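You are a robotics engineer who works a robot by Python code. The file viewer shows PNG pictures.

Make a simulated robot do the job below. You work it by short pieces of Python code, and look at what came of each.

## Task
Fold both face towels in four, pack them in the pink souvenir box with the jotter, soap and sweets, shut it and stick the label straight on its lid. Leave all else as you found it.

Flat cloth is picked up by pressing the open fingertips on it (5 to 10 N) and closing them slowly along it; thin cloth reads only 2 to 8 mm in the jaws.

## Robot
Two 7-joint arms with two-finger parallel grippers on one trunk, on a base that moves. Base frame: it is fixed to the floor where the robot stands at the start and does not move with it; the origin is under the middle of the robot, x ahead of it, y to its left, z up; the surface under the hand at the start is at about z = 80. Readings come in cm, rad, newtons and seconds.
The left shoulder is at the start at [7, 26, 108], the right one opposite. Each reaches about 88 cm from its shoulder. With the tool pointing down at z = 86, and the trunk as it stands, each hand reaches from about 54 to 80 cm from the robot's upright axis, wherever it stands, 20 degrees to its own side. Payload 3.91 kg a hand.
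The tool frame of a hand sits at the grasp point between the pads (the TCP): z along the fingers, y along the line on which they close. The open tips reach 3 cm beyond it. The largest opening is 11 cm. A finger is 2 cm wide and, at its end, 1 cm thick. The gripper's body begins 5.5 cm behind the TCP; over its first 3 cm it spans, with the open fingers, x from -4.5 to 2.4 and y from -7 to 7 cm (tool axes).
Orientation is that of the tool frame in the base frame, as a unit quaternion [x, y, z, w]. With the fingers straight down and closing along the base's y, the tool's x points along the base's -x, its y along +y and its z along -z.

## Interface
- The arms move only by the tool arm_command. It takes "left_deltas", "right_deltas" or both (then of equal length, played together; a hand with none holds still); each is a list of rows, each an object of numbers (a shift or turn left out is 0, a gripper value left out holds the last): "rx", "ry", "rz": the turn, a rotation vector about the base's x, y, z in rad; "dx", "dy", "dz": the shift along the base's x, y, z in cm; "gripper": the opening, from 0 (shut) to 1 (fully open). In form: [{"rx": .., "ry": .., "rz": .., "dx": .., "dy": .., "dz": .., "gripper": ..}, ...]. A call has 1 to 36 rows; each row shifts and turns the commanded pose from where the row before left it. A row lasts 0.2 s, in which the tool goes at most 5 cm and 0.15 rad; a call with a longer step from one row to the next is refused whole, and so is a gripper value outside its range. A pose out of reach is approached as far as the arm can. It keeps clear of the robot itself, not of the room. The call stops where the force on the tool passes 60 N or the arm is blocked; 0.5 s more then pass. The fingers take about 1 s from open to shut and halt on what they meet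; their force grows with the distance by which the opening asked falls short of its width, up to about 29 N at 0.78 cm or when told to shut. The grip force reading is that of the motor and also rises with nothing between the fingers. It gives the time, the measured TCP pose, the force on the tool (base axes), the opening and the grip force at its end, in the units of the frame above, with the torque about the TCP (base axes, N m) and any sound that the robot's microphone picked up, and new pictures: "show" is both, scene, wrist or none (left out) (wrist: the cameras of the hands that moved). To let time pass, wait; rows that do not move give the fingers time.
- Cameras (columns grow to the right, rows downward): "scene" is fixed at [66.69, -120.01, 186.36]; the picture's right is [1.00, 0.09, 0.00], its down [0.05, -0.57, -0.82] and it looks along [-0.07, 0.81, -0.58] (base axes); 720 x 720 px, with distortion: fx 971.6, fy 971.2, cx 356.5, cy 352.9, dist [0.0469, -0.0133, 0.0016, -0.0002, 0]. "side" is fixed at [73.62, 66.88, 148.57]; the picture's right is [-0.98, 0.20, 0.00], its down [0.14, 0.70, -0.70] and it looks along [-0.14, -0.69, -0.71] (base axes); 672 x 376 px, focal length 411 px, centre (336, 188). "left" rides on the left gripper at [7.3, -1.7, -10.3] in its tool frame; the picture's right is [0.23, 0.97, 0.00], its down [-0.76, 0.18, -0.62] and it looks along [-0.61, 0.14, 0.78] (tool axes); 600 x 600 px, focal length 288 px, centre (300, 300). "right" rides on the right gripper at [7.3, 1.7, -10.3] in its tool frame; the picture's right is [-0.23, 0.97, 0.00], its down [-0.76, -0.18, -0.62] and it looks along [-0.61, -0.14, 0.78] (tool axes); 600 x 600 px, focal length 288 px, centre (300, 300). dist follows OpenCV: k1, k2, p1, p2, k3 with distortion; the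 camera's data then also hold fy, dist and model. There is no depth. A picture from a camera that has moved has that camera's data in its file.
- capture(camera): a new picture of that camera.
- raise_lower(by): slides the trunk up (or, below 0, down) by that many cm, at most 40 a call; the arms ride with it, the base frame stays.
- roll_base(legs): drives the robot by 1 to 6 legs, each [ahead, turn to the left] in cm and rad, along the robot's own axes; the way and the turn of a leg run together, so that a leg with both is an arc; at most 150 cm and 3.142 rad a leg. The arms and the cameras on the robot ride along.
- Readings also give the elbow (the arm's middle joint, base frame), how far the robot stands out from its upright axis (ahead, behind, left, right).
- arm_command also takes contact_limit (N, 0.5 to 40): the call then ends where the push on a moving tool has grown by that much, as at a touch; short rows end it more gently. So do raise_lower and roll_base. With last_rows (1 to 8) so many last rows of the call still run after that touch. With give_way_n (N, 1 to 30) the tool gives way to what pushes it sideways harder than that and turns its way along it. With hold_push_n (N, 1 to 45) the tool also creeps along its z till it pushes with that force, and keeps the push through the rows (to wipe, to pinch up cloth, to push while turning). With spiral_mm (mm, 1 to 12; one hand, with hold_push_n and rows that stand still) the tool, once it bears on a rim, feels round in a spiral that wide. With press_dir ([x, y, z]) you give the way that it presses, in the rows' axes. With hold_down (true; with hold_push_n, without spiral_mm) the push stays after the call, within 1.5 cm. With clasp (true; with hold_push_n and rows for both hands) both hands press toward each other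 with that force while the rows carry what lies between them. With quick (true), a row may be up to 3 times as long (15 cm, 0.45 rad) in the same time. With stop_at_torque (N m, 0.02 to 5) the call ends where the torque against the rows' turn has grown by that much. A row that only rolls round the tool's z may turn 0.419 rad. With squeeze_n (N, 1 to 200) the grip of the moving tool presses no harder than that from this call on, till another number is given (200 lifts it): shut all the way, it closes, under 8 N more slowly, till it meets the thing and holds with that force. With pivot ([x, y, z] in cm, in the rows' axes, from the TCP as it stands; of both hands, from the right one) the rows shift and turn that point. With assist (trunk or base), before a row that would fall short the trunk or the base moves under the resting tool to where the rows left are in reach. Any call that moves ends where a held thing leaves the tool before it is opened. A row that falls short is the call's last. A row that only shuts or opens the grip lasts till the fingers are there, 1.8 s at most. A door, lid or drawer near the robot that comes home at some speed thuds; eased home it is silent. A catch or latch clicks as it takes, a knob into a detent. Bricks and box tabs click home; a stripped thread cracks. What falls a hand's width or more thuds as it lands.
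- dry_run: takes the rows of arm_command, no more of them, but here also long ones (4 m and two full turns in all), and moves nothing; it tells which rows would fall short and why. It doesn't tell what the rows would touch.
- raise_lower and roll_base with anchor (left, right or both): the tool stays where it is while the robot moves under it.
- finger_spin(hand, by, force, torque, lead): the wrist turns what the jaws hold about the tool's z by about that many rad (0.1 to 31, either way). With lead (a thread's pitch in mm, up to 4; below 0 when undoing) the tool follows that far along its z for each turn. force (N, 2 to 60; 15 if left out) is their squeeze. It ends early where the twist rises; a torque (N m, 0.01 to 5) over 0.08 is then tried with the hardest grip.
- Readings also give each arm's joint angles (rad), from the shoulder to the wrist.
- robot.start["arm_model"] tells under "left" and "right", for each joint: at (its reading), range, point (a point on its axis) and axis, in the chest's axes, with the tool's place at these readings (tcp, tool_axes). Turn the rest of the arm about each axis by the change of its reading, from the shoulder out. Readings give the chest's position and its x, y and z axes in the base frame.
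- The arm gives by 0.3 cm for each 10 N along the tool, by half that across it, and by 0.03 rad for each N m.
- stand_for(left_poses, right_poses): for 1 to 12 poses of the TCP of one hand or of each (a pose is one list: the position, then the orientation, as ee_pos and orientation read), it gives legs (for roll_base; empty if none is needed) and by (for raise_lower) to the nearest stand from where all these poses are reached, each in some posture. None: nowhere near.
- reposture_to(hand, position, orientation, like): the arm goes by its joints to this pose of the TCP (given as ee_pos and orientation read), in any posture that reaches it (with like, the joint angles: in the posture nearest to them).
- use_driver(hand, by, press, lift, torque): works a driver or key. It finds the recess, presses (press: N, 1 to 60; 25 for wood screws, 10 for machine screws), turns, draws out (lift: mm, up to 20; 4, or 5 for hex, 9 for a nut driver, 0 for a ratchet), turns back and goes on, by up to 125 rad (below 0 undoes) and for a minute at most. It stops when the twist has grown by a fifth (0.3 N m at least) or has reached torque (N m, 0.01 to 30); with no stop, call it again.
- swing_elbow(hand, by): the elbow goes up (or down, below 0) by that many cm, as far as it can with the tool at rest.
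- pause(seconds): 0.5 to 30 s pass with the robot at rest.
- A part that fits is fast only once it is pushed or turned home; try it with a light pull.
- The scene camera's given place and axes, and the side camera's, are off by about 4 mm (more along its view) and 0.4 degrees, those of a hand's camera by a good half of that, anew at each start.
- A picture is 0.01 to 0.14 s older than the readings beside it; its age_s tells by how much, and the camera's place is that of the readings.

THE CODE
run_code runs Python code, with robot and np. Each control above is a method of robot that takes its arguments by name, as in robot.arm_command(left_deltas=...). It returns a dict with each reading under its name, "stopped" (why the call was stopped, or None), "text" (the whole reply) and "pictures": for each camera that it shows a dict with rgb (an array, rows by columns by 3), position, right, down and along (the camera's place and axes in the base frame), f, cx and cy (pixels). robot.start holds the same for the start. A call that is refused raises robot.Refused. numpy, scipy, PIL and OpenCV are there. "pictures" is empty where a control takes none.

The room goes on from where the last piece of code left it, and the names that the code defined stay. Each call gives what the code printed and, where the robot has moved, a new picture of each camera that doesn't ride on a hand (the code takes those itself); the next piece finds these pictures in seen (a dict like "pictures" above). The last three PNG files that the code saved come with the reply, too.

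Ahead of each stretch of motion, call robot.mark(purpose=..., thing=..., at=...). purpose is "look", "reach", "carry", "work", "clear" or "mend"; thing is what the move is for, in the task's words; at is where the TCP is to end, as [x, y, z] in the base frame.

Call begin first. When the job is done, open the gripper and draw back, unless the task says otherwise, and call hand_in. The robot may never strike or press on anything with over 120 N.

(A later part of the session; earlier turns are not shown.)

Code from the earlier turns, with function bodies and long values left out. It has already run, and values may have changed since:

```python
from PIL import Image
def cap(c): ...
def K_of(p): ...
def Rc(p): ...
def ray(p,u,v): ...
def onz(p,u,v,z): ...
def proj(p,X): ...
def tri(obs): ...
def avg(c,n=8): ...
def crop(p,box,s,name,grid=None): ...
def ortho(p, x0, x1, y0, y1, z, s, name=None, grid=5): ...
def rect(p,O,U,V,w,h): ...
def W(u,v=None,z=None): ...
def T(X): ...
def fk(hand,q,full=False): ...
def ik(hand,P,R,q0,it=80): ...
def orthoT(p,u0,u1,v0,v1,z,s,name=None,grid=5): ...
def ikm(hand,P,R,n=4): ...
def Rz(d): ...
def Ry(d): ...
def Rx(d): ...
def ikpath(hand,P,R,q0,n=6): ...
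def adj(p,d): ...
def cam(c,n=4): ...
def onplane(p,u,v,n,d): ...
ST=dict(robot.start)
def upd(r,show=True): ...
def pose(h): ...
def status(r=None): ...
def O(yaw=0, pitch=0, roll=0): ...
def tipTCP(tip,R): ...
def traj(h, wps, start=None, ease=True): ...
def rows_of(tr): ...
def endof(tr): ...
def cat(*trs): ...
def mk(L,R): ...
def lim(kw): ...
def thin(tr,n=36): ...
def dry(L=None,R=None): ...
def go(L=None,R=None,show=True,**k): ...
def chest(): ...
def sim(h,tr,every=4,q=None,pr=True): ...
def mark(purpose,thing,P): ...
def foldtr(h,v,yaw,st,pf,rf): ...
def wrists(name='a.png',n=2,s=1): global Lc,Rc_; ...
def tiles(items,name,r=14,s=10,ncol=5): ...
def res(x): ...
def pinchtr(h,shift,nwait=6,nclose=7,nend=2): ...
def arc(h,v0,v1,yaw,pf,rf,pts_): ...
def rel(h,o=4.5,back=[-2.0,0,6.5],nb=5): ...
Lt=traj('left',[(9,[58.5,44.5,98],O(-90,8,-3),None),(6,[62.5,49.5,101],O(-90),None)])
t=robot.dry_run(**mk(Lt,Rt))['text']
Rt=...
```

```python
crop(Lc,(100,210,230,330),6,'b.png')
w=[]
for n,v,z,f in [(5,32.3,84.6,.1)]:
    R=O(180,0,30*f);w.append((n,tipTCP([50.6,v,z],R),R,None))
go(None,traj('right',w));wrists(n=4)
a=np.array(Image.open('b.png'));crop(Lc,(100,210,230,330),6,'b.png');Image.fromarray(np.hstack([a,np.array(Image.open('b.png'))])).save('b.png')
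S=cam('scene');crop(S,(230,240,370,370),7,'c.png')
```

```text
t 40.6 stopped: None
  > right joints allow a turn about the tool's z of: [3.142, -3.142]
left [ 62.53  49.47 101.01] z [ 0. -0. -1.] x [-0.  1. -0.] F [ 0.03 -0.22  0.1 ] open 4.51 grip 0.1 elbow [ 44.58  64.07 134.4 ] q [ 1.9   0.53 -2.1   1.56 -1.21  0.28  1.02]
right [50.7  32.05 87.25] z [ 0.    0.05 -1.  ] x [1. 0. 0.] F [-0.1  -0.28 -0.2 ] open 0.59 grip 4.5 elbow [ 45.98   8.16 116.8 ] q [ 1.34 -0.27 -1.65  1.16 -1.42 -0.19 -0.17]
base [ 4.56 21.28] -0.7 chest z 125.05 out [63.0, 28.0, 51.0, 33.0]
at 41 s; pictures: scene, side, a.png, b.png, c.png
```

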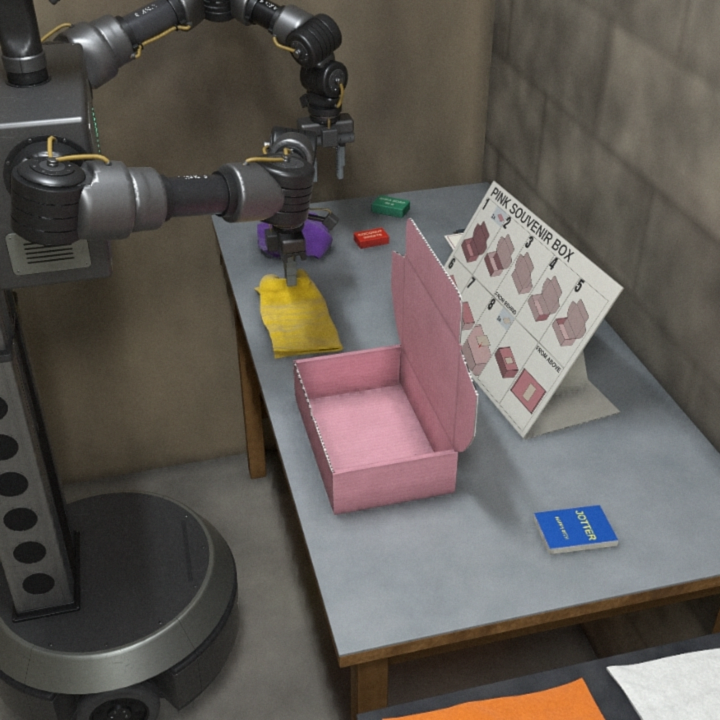

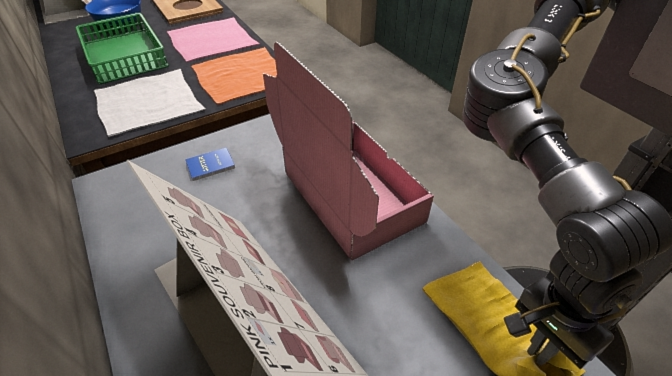

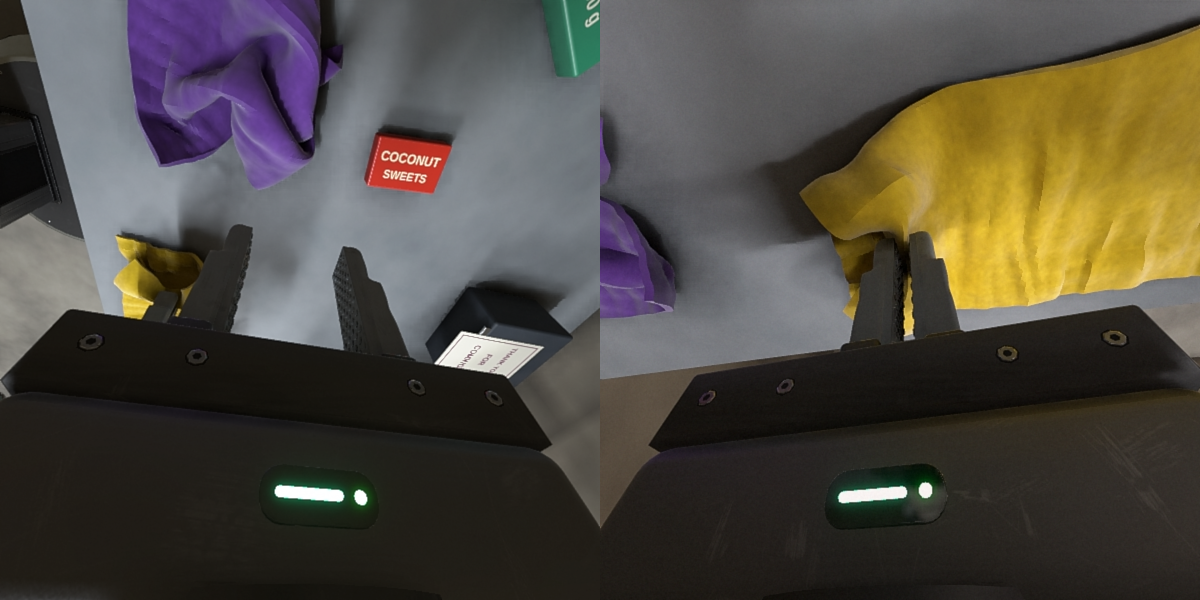

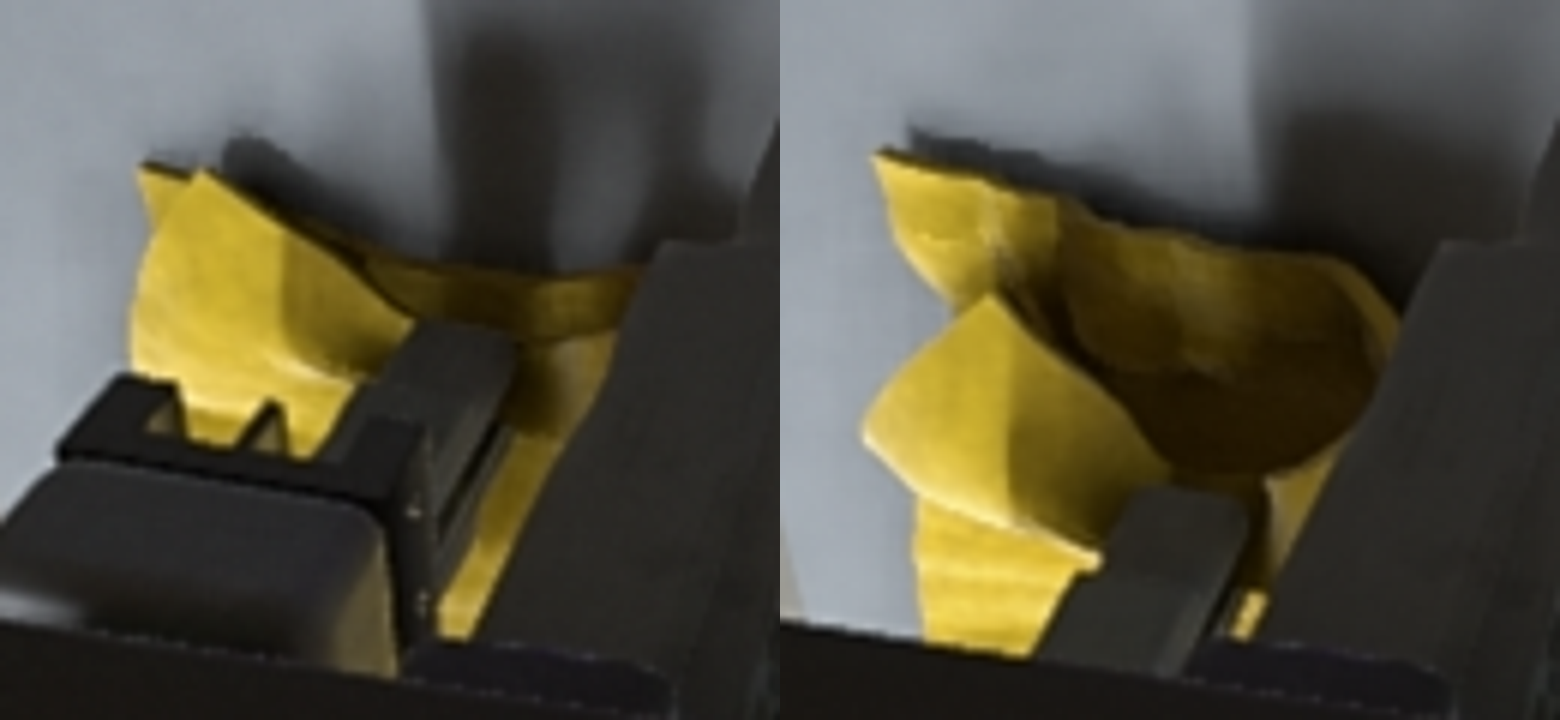

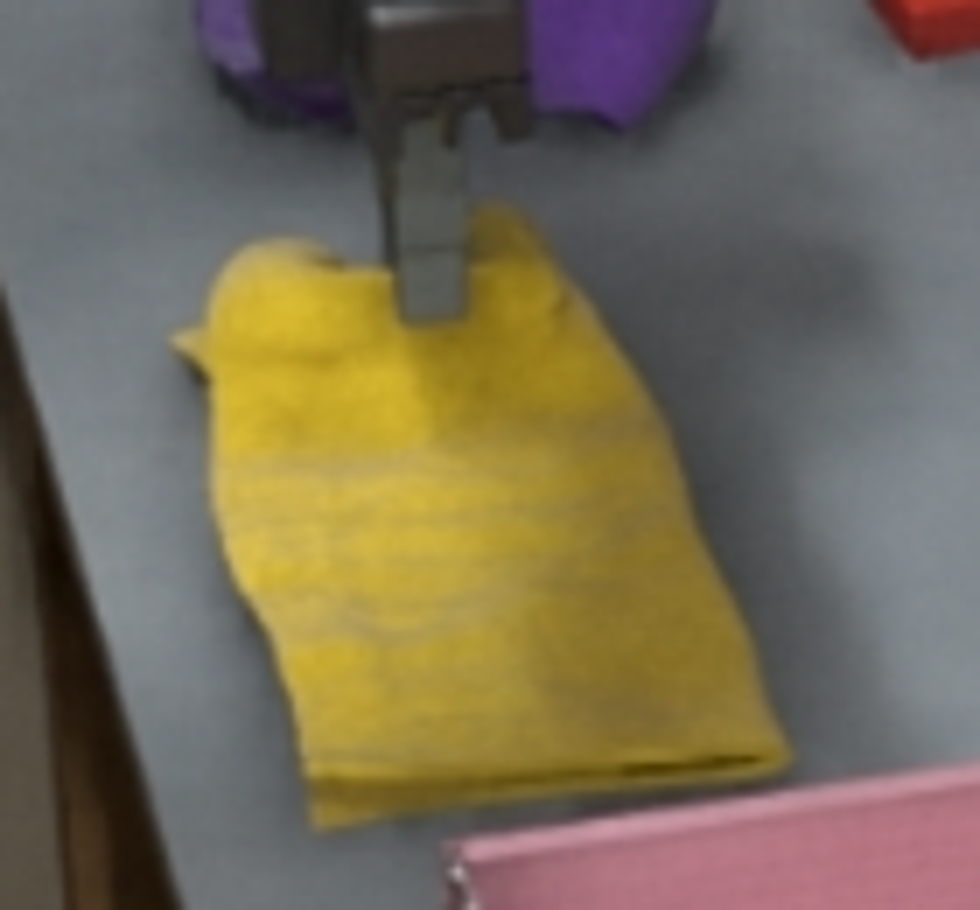

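```python
D=cam('side')
Image.fromarray(np.hstack([orthoT(Lc,40,62,28,44,80.4,30,grid=2),orthoT(Rc_,40,62,28,44,80.4,30,grid=2)])).save('a.png')
Image.fromarray(np.hstack([orthoT(S,40,62,8,30,80.6,30,grid=2),orthoT(D,40,62,8,30,80.6,30,grid=2)])).save('b.png')
print(ST['right_wrist_torque'])
```

```text
[0.03, -0.01, 0.0]
at 41 s; pictures: a.png, b.png
```

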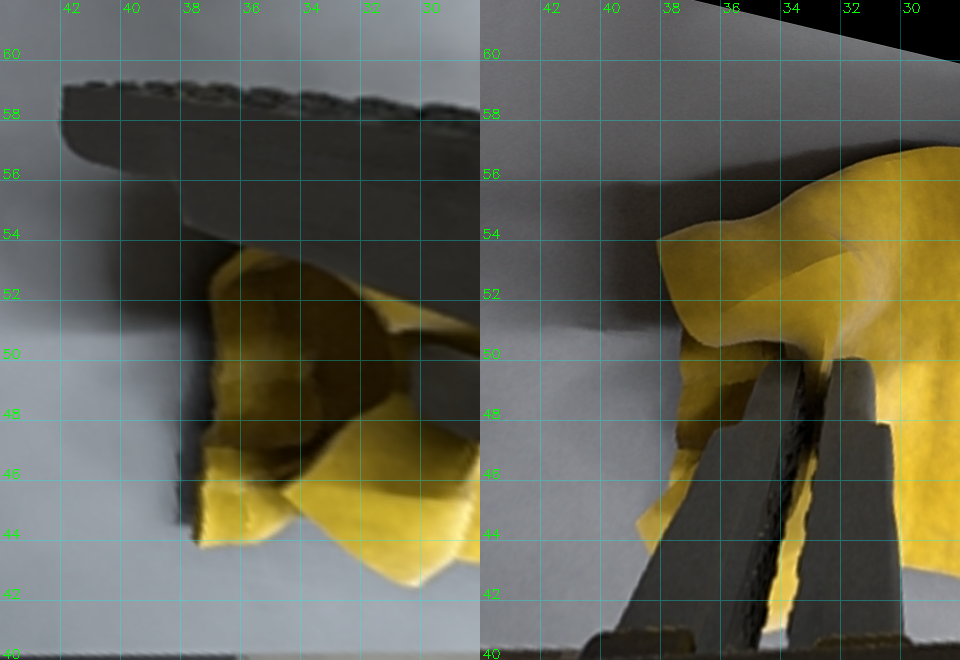

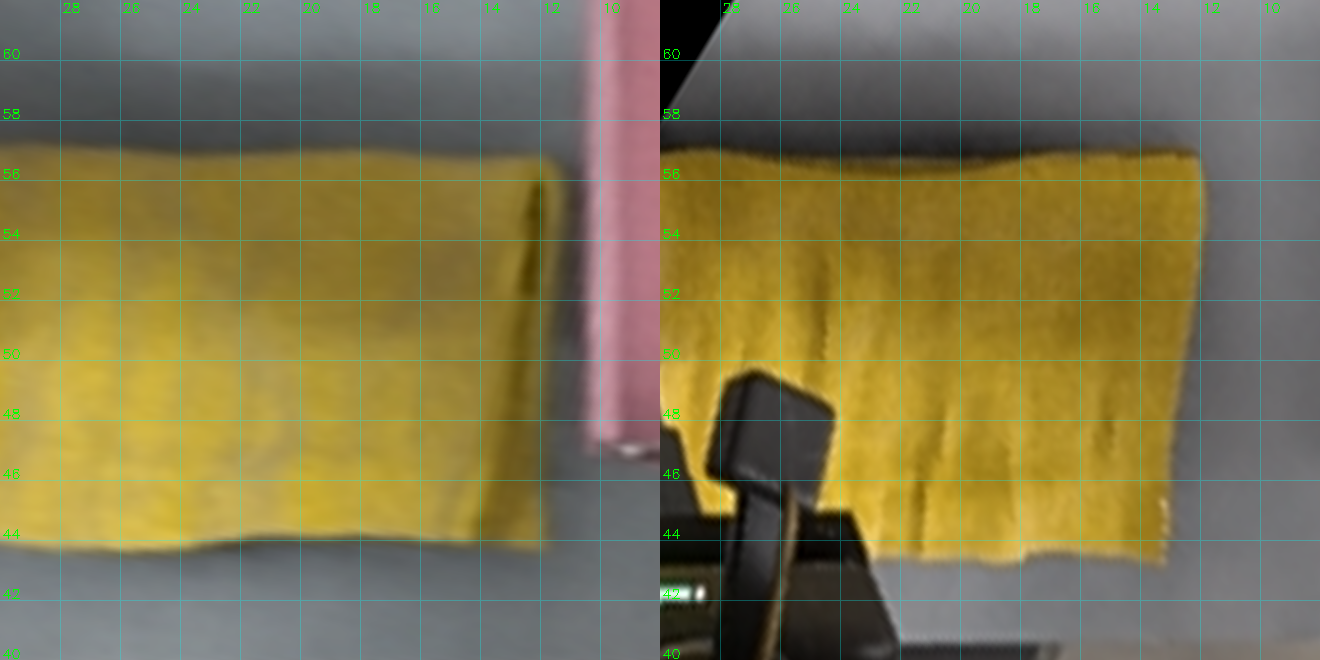

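```python
mark('mend','yellow face towel',[50.6,34.1,83.6])
upd(robot.roll_base(legs=[[0,0.26]],anchor='both'))
R0_=O(180);R4=O(180,0,-3.5)
o0=ST['right_opening']
Rt=traj('right',[(5,[50.6,32.0,84.4],R0_,None),(5,tipTCP([50.6,34.15,81.4],R4),R4,4.7),(2,None,None,None)],start=(*pose('right'),o0))
dry(None,Rt)
go(None,Rt);wrists(n=4)
Image.fromarray(np.hstack([orthoT(Lc,40,62,28,44,80.5,30,grid=2),orthoT(Rc_,40,62,28,44,80.5,30,grid=2)])).save('b.png')
```

```text
t 43.6 stopped: None
left [ 62.65  49.23 100.96] z [ 0.01 -0.   -1.  ] x [-0.  1. -0.] F [-0.22 -0.03  0.2 ] open 4.51 grip 0.1 elbow [ 40.64  58.56 133.  ] q [ 1.82  0.1  -2.09  1.14 -1.21  0.43  0.81]
right [50.83 31.82 87.21] z [ 0.    0.05 -1.  ] x [ 1.   -0.01  0.  ] F [-0.25  0.19 -0.1 ] open 0.59 grip 4.7 elbow [ 53.12   7.36 115.8 ] q [ 1.33  0.07 -1.61  1.53 -1.46 -0.24  0.13]
base [ 4.16 21.45] 14.0 chest z 125.01 out [69.0, 28.0, 35.0, 33.0]
{'right_deltas': (12, np.float64(0.83), np.float64(0.014))}
every row is in reach
t 46.1 stopped: None
  > right joints allow a turn about the tool's z of: [2.793, -3.491]
left [ 62.67  49.19 100.95] z [ 0.01 -0.   -1.  ] x [-0.  1. -0.] F [-0.09  0.03  0.  ] open 4.51 grip 0.0 elbow [ 40.64  58.56 133.  ] q [ 1.82  0.1  -2.09  1.15 -1.21  0.43  0.81]
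right [50.65 34.27 84.4 ] z [-0.   -0.06 -1.  ] x [ 1.  0. -0.] F [0.  0.  0.5] open 4.69 grip 0.1 elbow [ 51.51  13.96 119.7 ] q [ 1.46 -0.12 -1.94  1.35 -1.25 -0.02  0.16]
base [ 4.16 21.45] 14.0 chest z 124.98 out [69.0, 28.0, 35.0, 32.0]
at 46 s; pictures: scene, side, a.png, b.png
```

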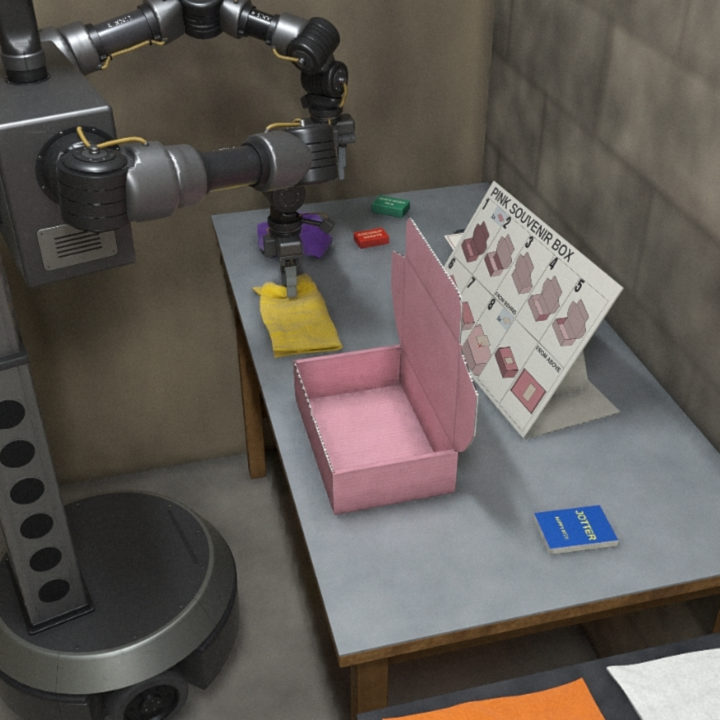

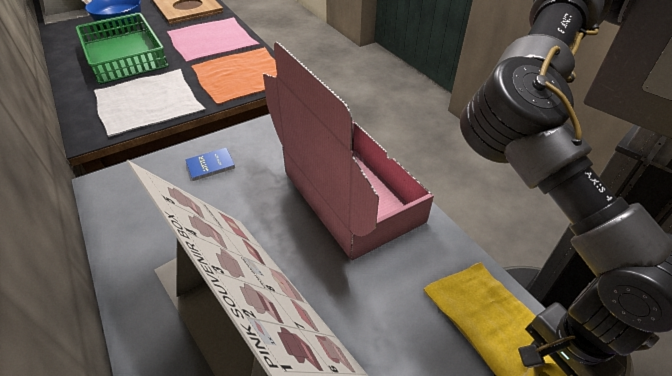

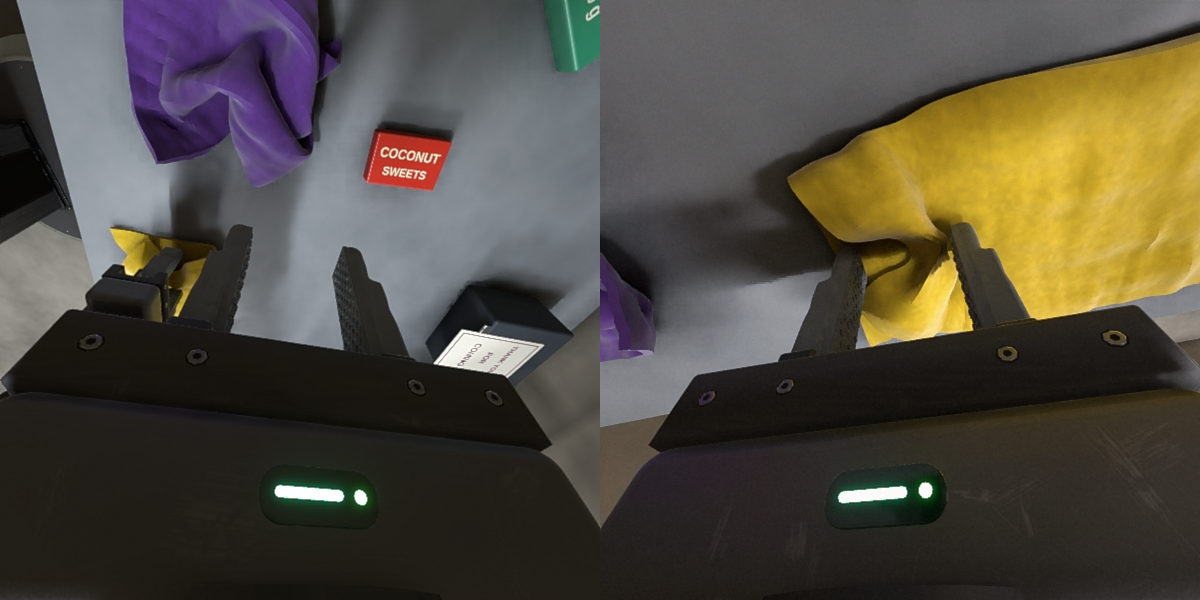

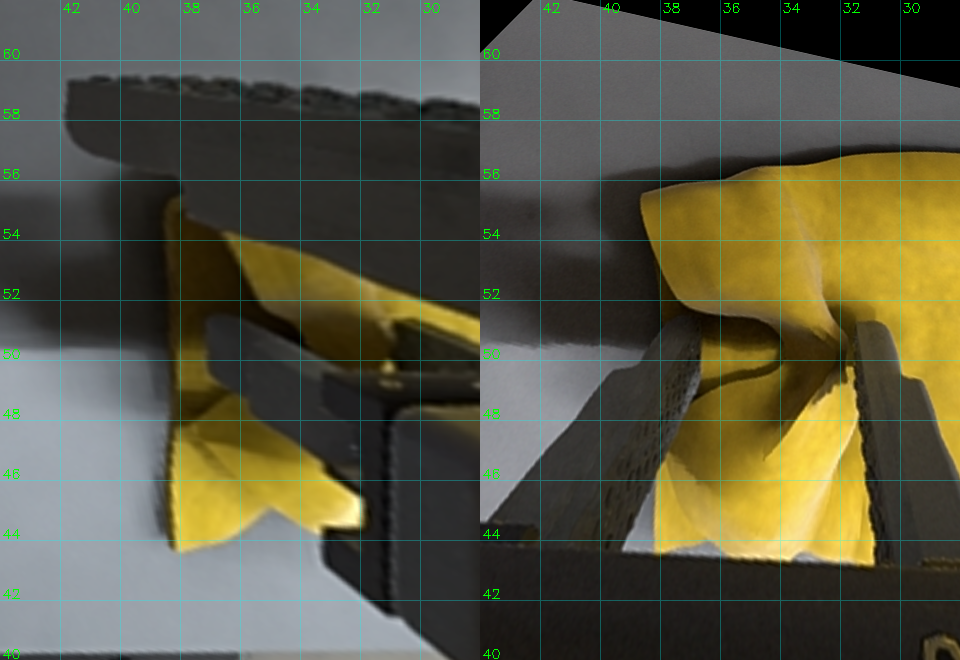

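```python
R3=O(180,0,-3.0)
go(None,traj('right',[(3,tipTCP([50.5,34.6,81.1],R3),R3,5.5)]),show=False)
r=upd(robot.arm_command(right_deltas=[{}]*8,hold_push_n=10));print(T(ST['right_wrist_torque']))
wrists()
```

```text
t 48.9 stopped: None
  > right joints allow a turn about the tool's z of: [2.967, -3.491]
left [ 62.59  49.15 101.  ] z [ 0.01 -0.   -1.  ] x [-0.  1. -0.] F [0.  0.  0.2] open 4.51 grip 0.1 elbow [ 40.64  58.56 133.  ] q [ 1.82  0.1  -2.09  1.15 -1.21  0.43  0.81]
right [50.42 34.76 83.53] z [ 0.01 -0.06 -1.  ] x [ 1.   -0.    0.01] F [ 0.14 -1.43 11.6 ] open 5.51 grip 0.1 elbow [ 51.05  14.76 119.  ] q [ 1.44 -0.14 -1.96  1.32 -1.25 -0.03  0.15]
base [ 4.16 21.45] 14.0 chest z 124.99 out [69.0, 28.0, 35.0, 32.0]
[-0.18  0.03 -0.01]
at 49 s; pictures: scene, side, a.png
```

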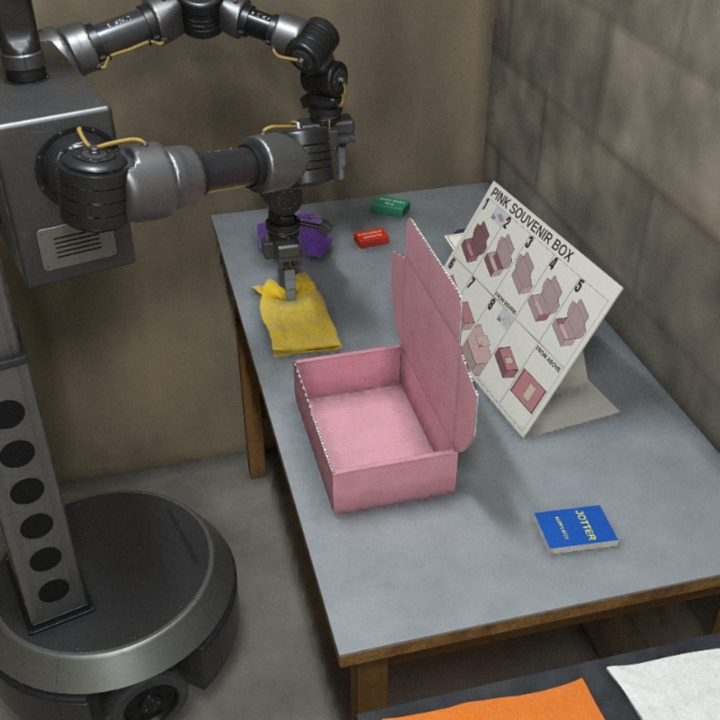

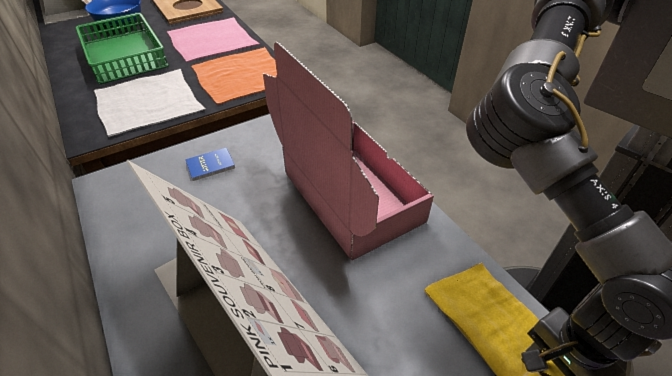

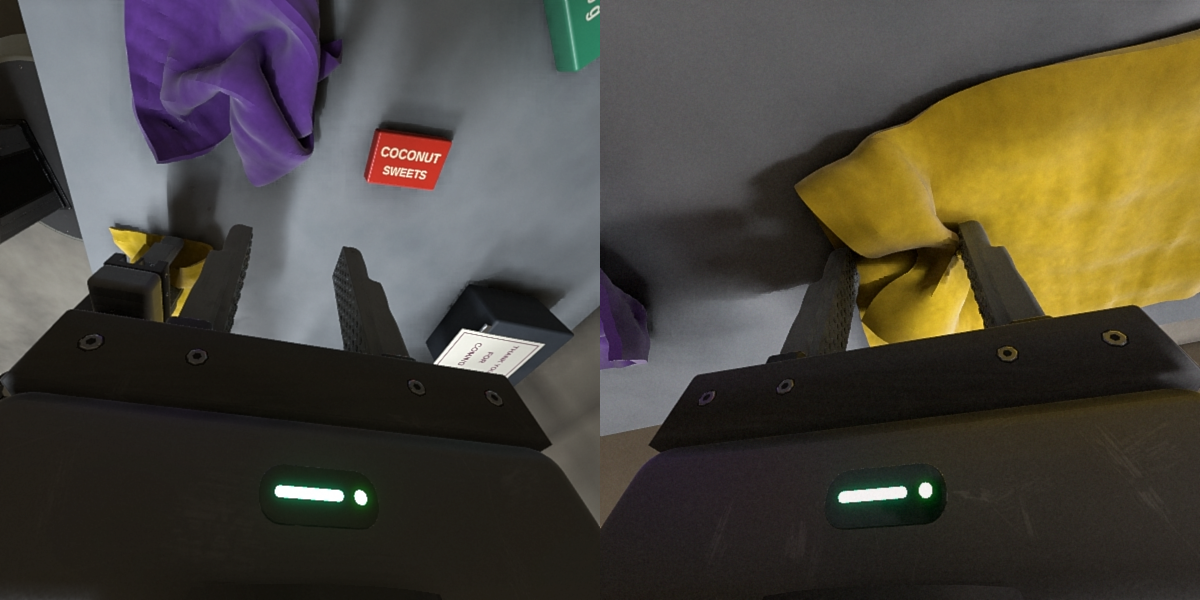

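```python
P,R=pose('right');tip=P+3*R[:,2];R7=O(180,0,-7)
Rt=traj('right',[(1,None,None,None),(11,tipTCP(tip+[0,-2.3,0.02],R7),R7,0),(3,None,None,None)],ease=False)
go(None,Rt,hold_push_n=10);wrists('b.png')
if ST['right_opening']>0.75:
    R=O(180,0,0)
    mark('work','yellow face towel',[50.6,31,87.5])
    go(None,traj('right',[(5,tipTCP([50.6,31.2,84.6],R),R,None)]));wrists(n=4)
```

```text
t 52.2 stopped: None
  > right joints allow a turn about the tool's z of: [2.793, -3.491]
left [ 62.6   49.21 100.99] z [ 0.01 -0.   -1.  ] x [-0.  1. -0.] F [-0.16 -0.16  0.2 ] open 4.51 grip 0.0 elbow [ 40.64  58.56 133.  ] q [ 1.82  0.1  -2.09  1.15 -1.21  0.43  0.81]
right [50.5  32.74 83.6 ] z [-0.01 -0.12 -0.99] x [ 1.    0.   -0.01] F [-0.33  2.98  9.5 ] open 1.09 grip 26.5 elbow [ 51.39  14.22 119.2 ] q [ 1.45 -0.12 -1.96  1.34 -1.29 -0.01  0.15]
base [ 4.16 21.45] 14.0 chest z 124.99 out [69.0, 28.0, 35.0, 32.0]
t 53.6 stopped: None
  > right joints allow a turn about the tool's z of: [2.793, -3.491]
left [ 62.67  49.18 100.97] z [ 0.01 -0.   -1.  ] x [-0.  1. -0.] F [-0.09  0.03  0.  ] open 4.51 grip 0.1 elbow [ 40.64  58.56 133.1 ] q [ 1.82  0.1  -2.09  1.15 -1.21  0.43  0.81]
right [50.58 31.08 87.24] z [ 0.01 -0.   -1.  ] x [1.   0.   0.01] F [-0.25 -0.12 -0.1 ] open 1.01 grip 24.5 elbow [ 53.59   9.63 122.5 ] q [ 1.53  0.01 -1.94  1.59 -1.21 -0.05  0.25]
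base [ 4.16 21.45] 14.0 chest z 125.1 out [69.0, 28.0, 35.0, 33.0]
at 54 s; pictures: scene, side, b.png, a.png
```

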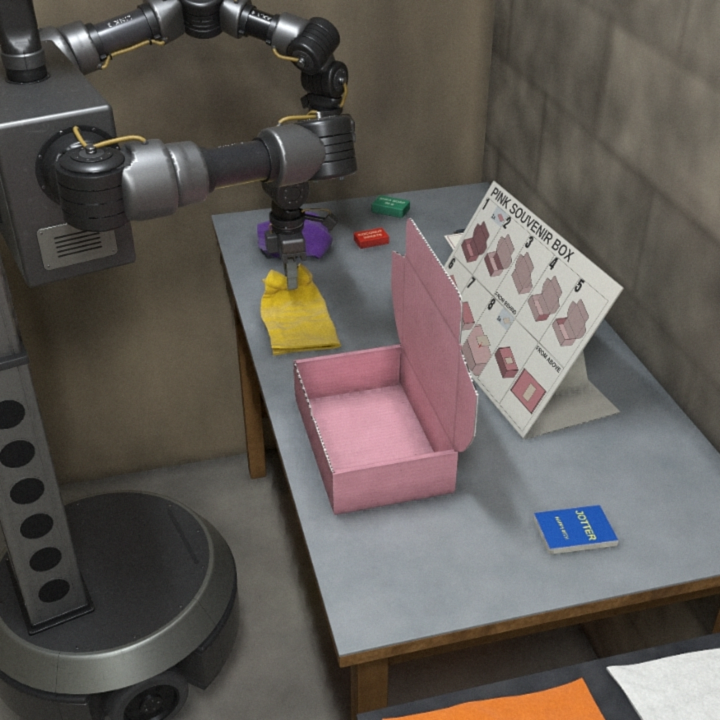

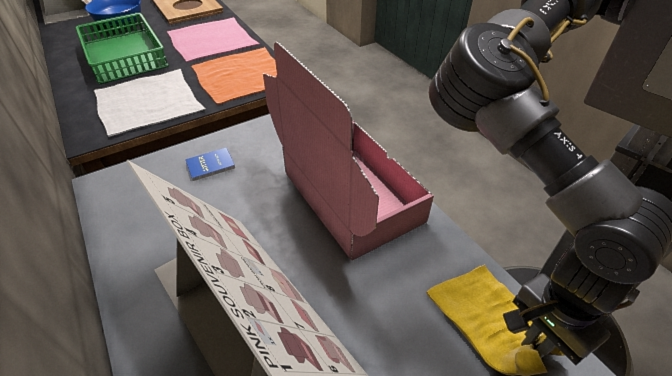

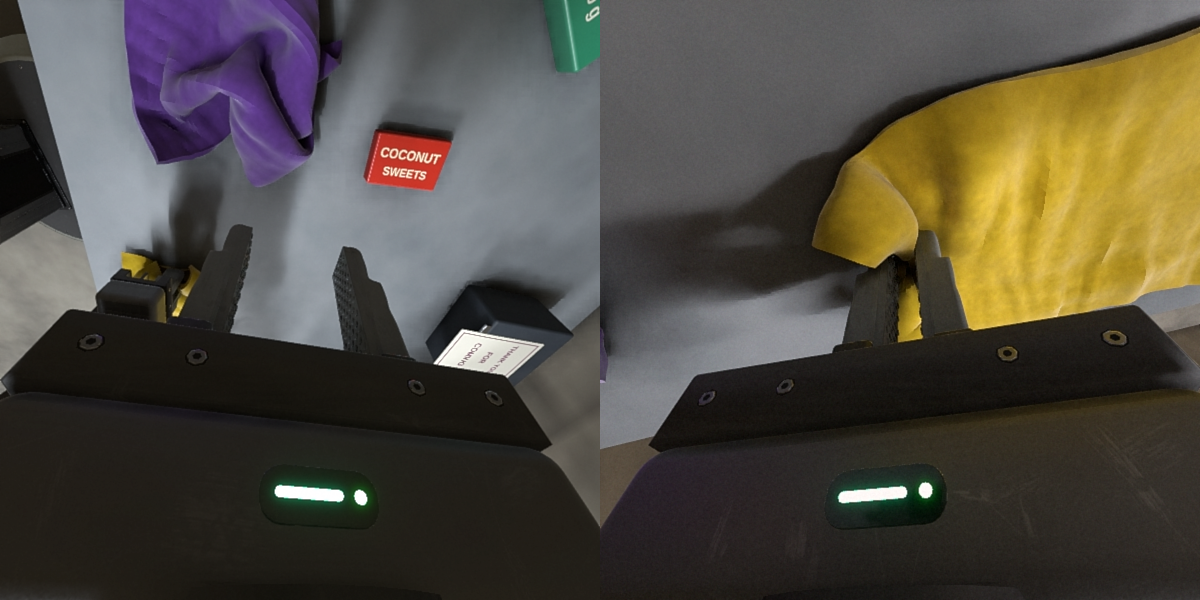

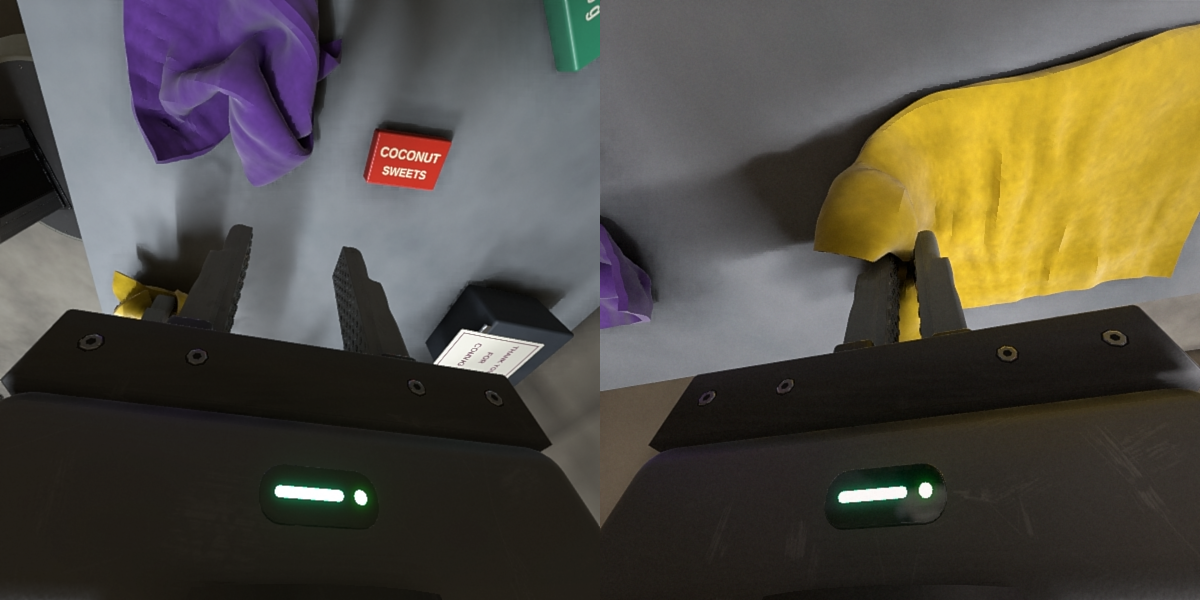

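```python
D=cam('side');S=cam('scene')
print(T(onz(D,427,292,80.7)),T(onz(D,485,264.5,80.7)),T(onz(S,272.5,354.5,80.3)),T(onz(S,340,347,80.7)))
w=[]
for n,v,z,f in [(4,28.6,86.9,.25),(3,25.2,87.4,.55),(3,21.6,86.3,.85),(5,19.0,84.0,1)]:
    R=O(180,0,42*f);w.append((n,tipTCP([50.4,v,z],R),R,None))
Rt=traj('right',w);dry(None,Rt)
mark('work','yellow face towel',Rt[0][-1])
go(None,Rt);wrists(n=3)
D=cam('side');S=cam('scene');crop(D,(400,230,570,376),6,'b.png');crop(S,(240,260,370,380),7,'c.png')
```

```text
[56.65 13.32 80.7 ] [43.02 14.49 80.7 ] [43.61 13.52 80.3 ] [56.31 12.13 80.7 ]
{'right_deltas': (15, np.float64(1.63), np.float64(0.078))}
every row is in reach
t 56.8 stopped: None
  > right joints allow a turn about the tool's z of: [3.491, -2.618]
left [ 62.68  49.18 100.96] z [ 0.01 -0.   -1.  ] x [-0.  1. -0.] F [-0.07 -0.19 -0.1 ] open 4.51 grip 0.1 elbow [ 40.64  58.56 133.  ] q [ 1.83  0.1  -2.09  1.15 -1.21  0.43  0.81]
right [50.47 16.94 86.26] z [-0.    0.67 -0.74] x [ 1.  0. -0.] F [ 0.89 -1.69 -0.3 ] open 0.95 grip 22.9 elbow [ 47.86 -22.48 114.9 ] q [ 1.21  0.88 -1.83  2.04 -0.45 -0.18 -0.46]
base [ 4.16 21.45] 14.0 chest z 124.96 out [69.0, 28.0, 35.0, 60.0]
at 57 s; pictures: scene, side, a.png, b.png, c.png
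```

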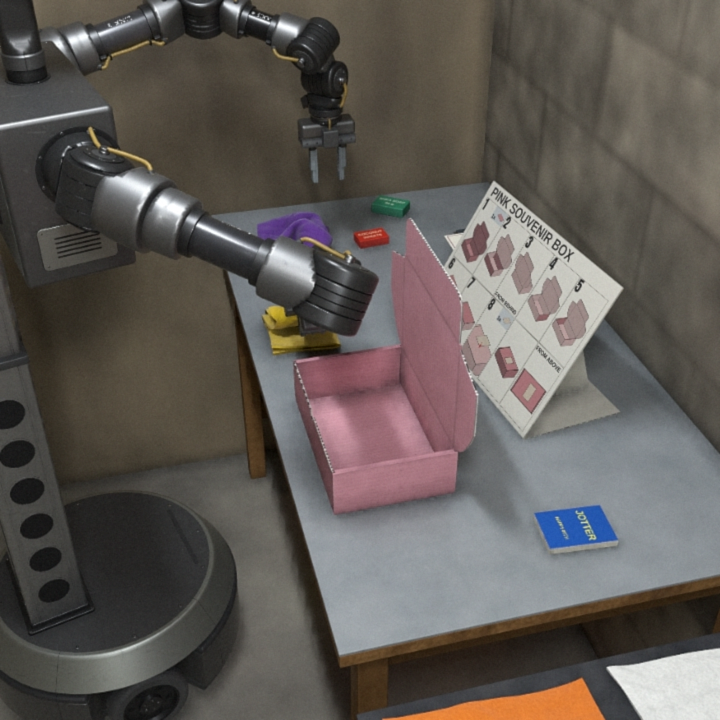

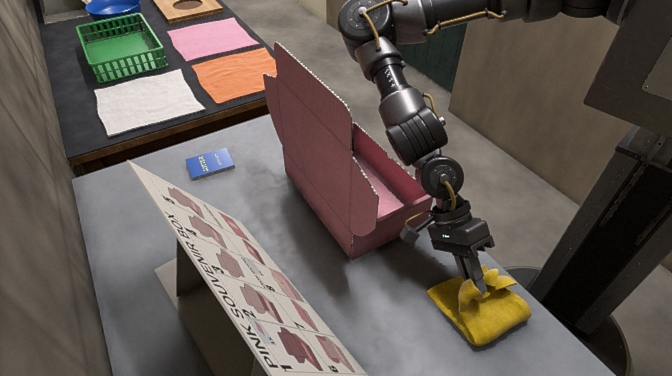

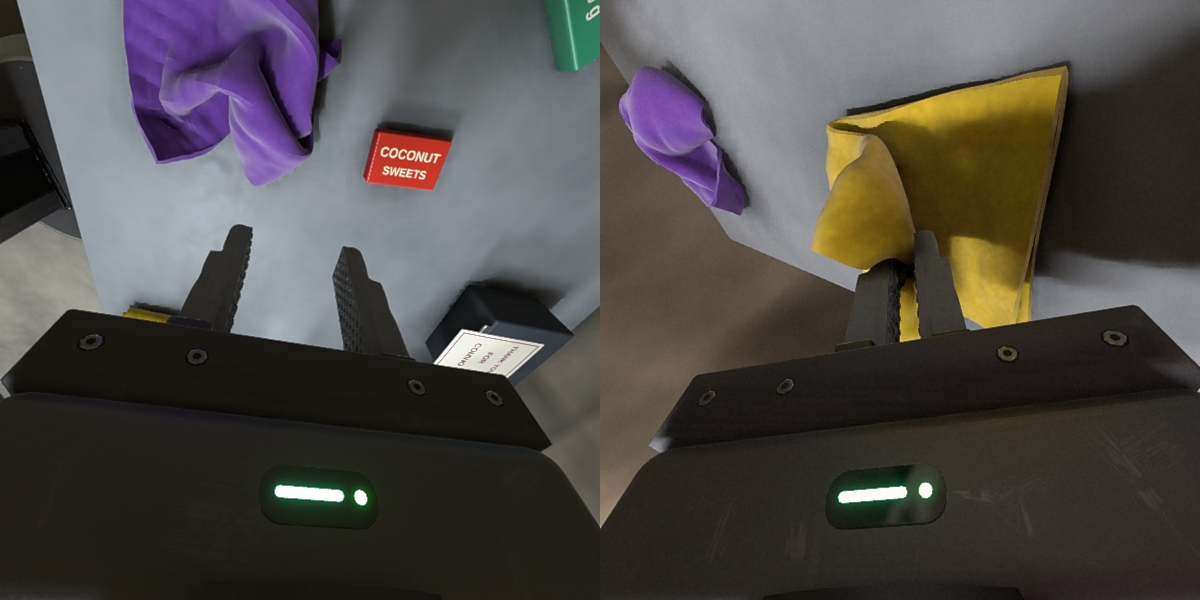

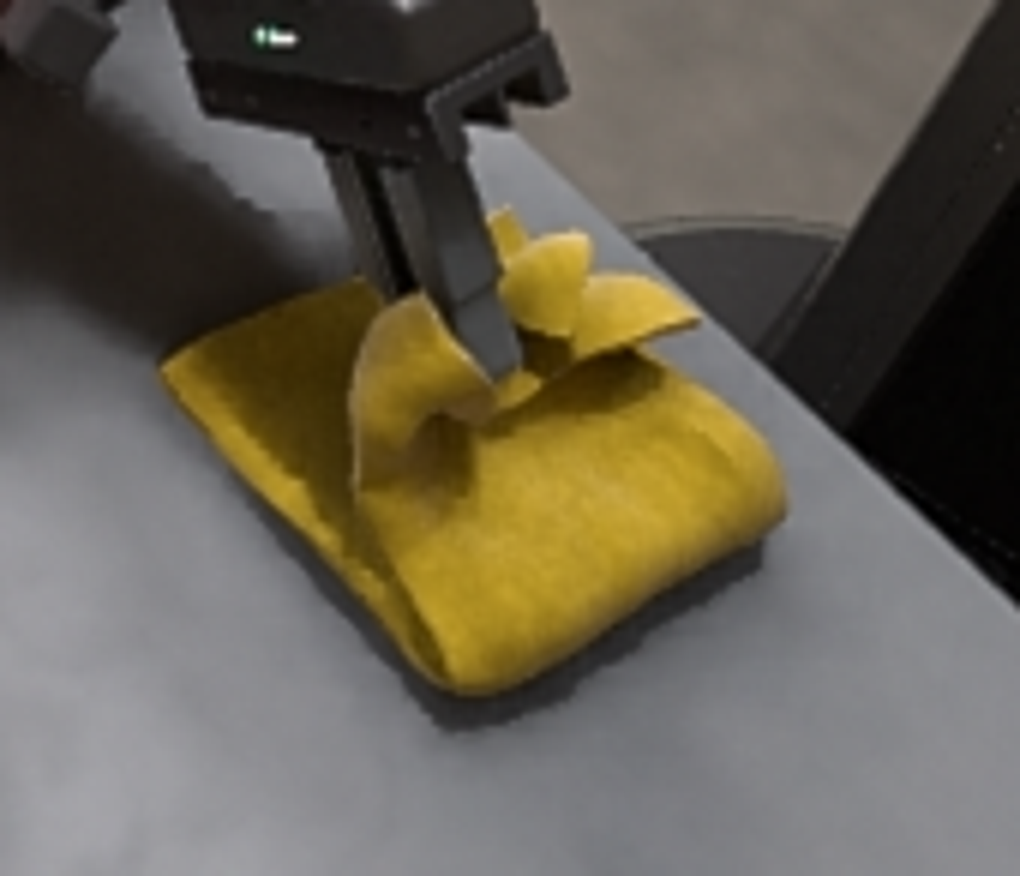

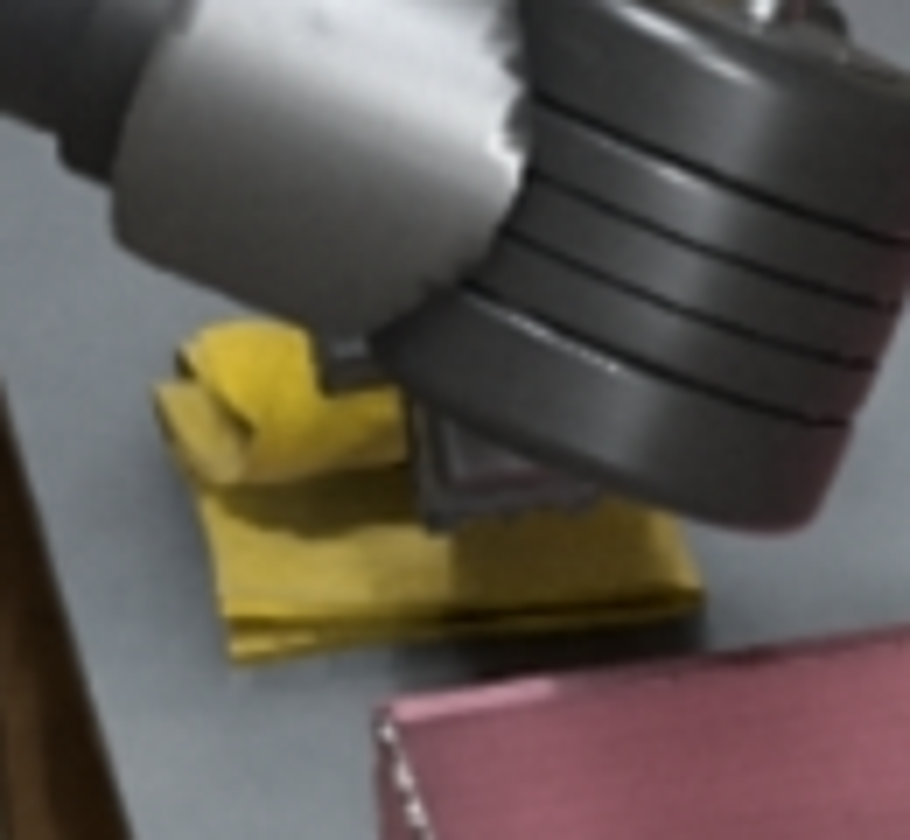

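```python
for uv,z in[((480,346),81.0),((531,315),81.2),((427,291.5),80.8),((484,264.5),80.8)]: print(T(onz(D,*uv,z)))
for uv,z in[((468,66),80.6),((227,123),81.5),((430,310),80.4)]: print(T(onz(Rc_,*uv,z)))
orthoT(D,38,62,6,34,81,30,'a.png',grid=2)
```

```text
[55.82 25.9  81.  ]
[44.2  26.51 81.2 ]
[56.63 13.27 80.8 ]
[43.26 14.42 80.8 ]
[56.82 12.94 80.6 ]
[56.57 25.67 81.5 ]
[45.78 13.74 80.4 ]
at 57 s; pictures: a.png
```

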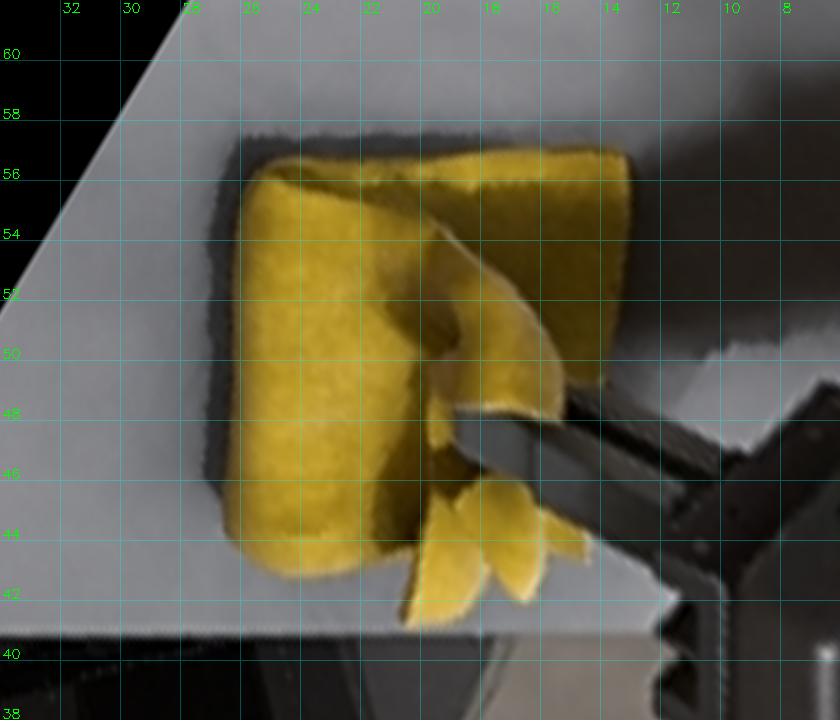

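```python
P,R=pose('right');y=R[:,1]*np.sign(R[2,1]);o0=ST['right_opening']
P0_=P+[0,-0.7,-0.2];P1=P0_+y*(5.5-o0)/2*0.9
Rt=cat(traj('right',[(2,P0_,None,None)]),traj('right',[(4,P1,None,5.5),(1,None,None,None),(6,P1+[0,-6.0,1.5],None,None),(4,P1+[0,-7,7],O(180,0,30),None)],start=(P0_,R,o0)))
dry(None,Rt)
mark('clear','yellow face towel',Rt[0][-1])
go(None,Rt);wrists(n=3)
D=cam('side');S=cam('scene');crop(D,(400,230,570,376),6,'b.png')
Image.fromarray(np.hstack([orthoT(D,38,62,8,32,81.2,28,grid=2),orthoT(Rc_,38,62,8,32,81.2,28,grid=2)])).save('c.png')
```

```text
{'right_deltas': (17, np.float64(1.89), np.float64(0.063))}
every row is in reach
t 60.7 stopped: None
  > right joints allow a turn about the tool's z of: [3.142, -2.793]
left [ 62.67  49.17 100.96] z [ 0.01 -0.   -1.  ] x [-0.  1. -0.] F [0.03 0.09 0.  ] open 4.51 grip 0.0 elbow [ 40.64  58.56 133.  ] q [ 1.82  0.1  -2.09  1.15 -1.21  0.43  0.81]
right [50.46 10.77 94.42] z [-0.    0.5  -0.87] x [ 1. -0. -0.] F [ 0.61 -1.59 -0.7 ] open 5.51 grip 0.0 elbow [ 47.57 -25.13 122.8 ] q [ 1.51  0.98 -1.81  2.24 -0.84 -0.14 -0.17]
base [ 4.16 21.45] 14.0 chest z 125.0 out [69.0, 28.0, 35.0, 63.0]
at 61 s; pictures: scene, side, a.png, b.png, c.png
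```

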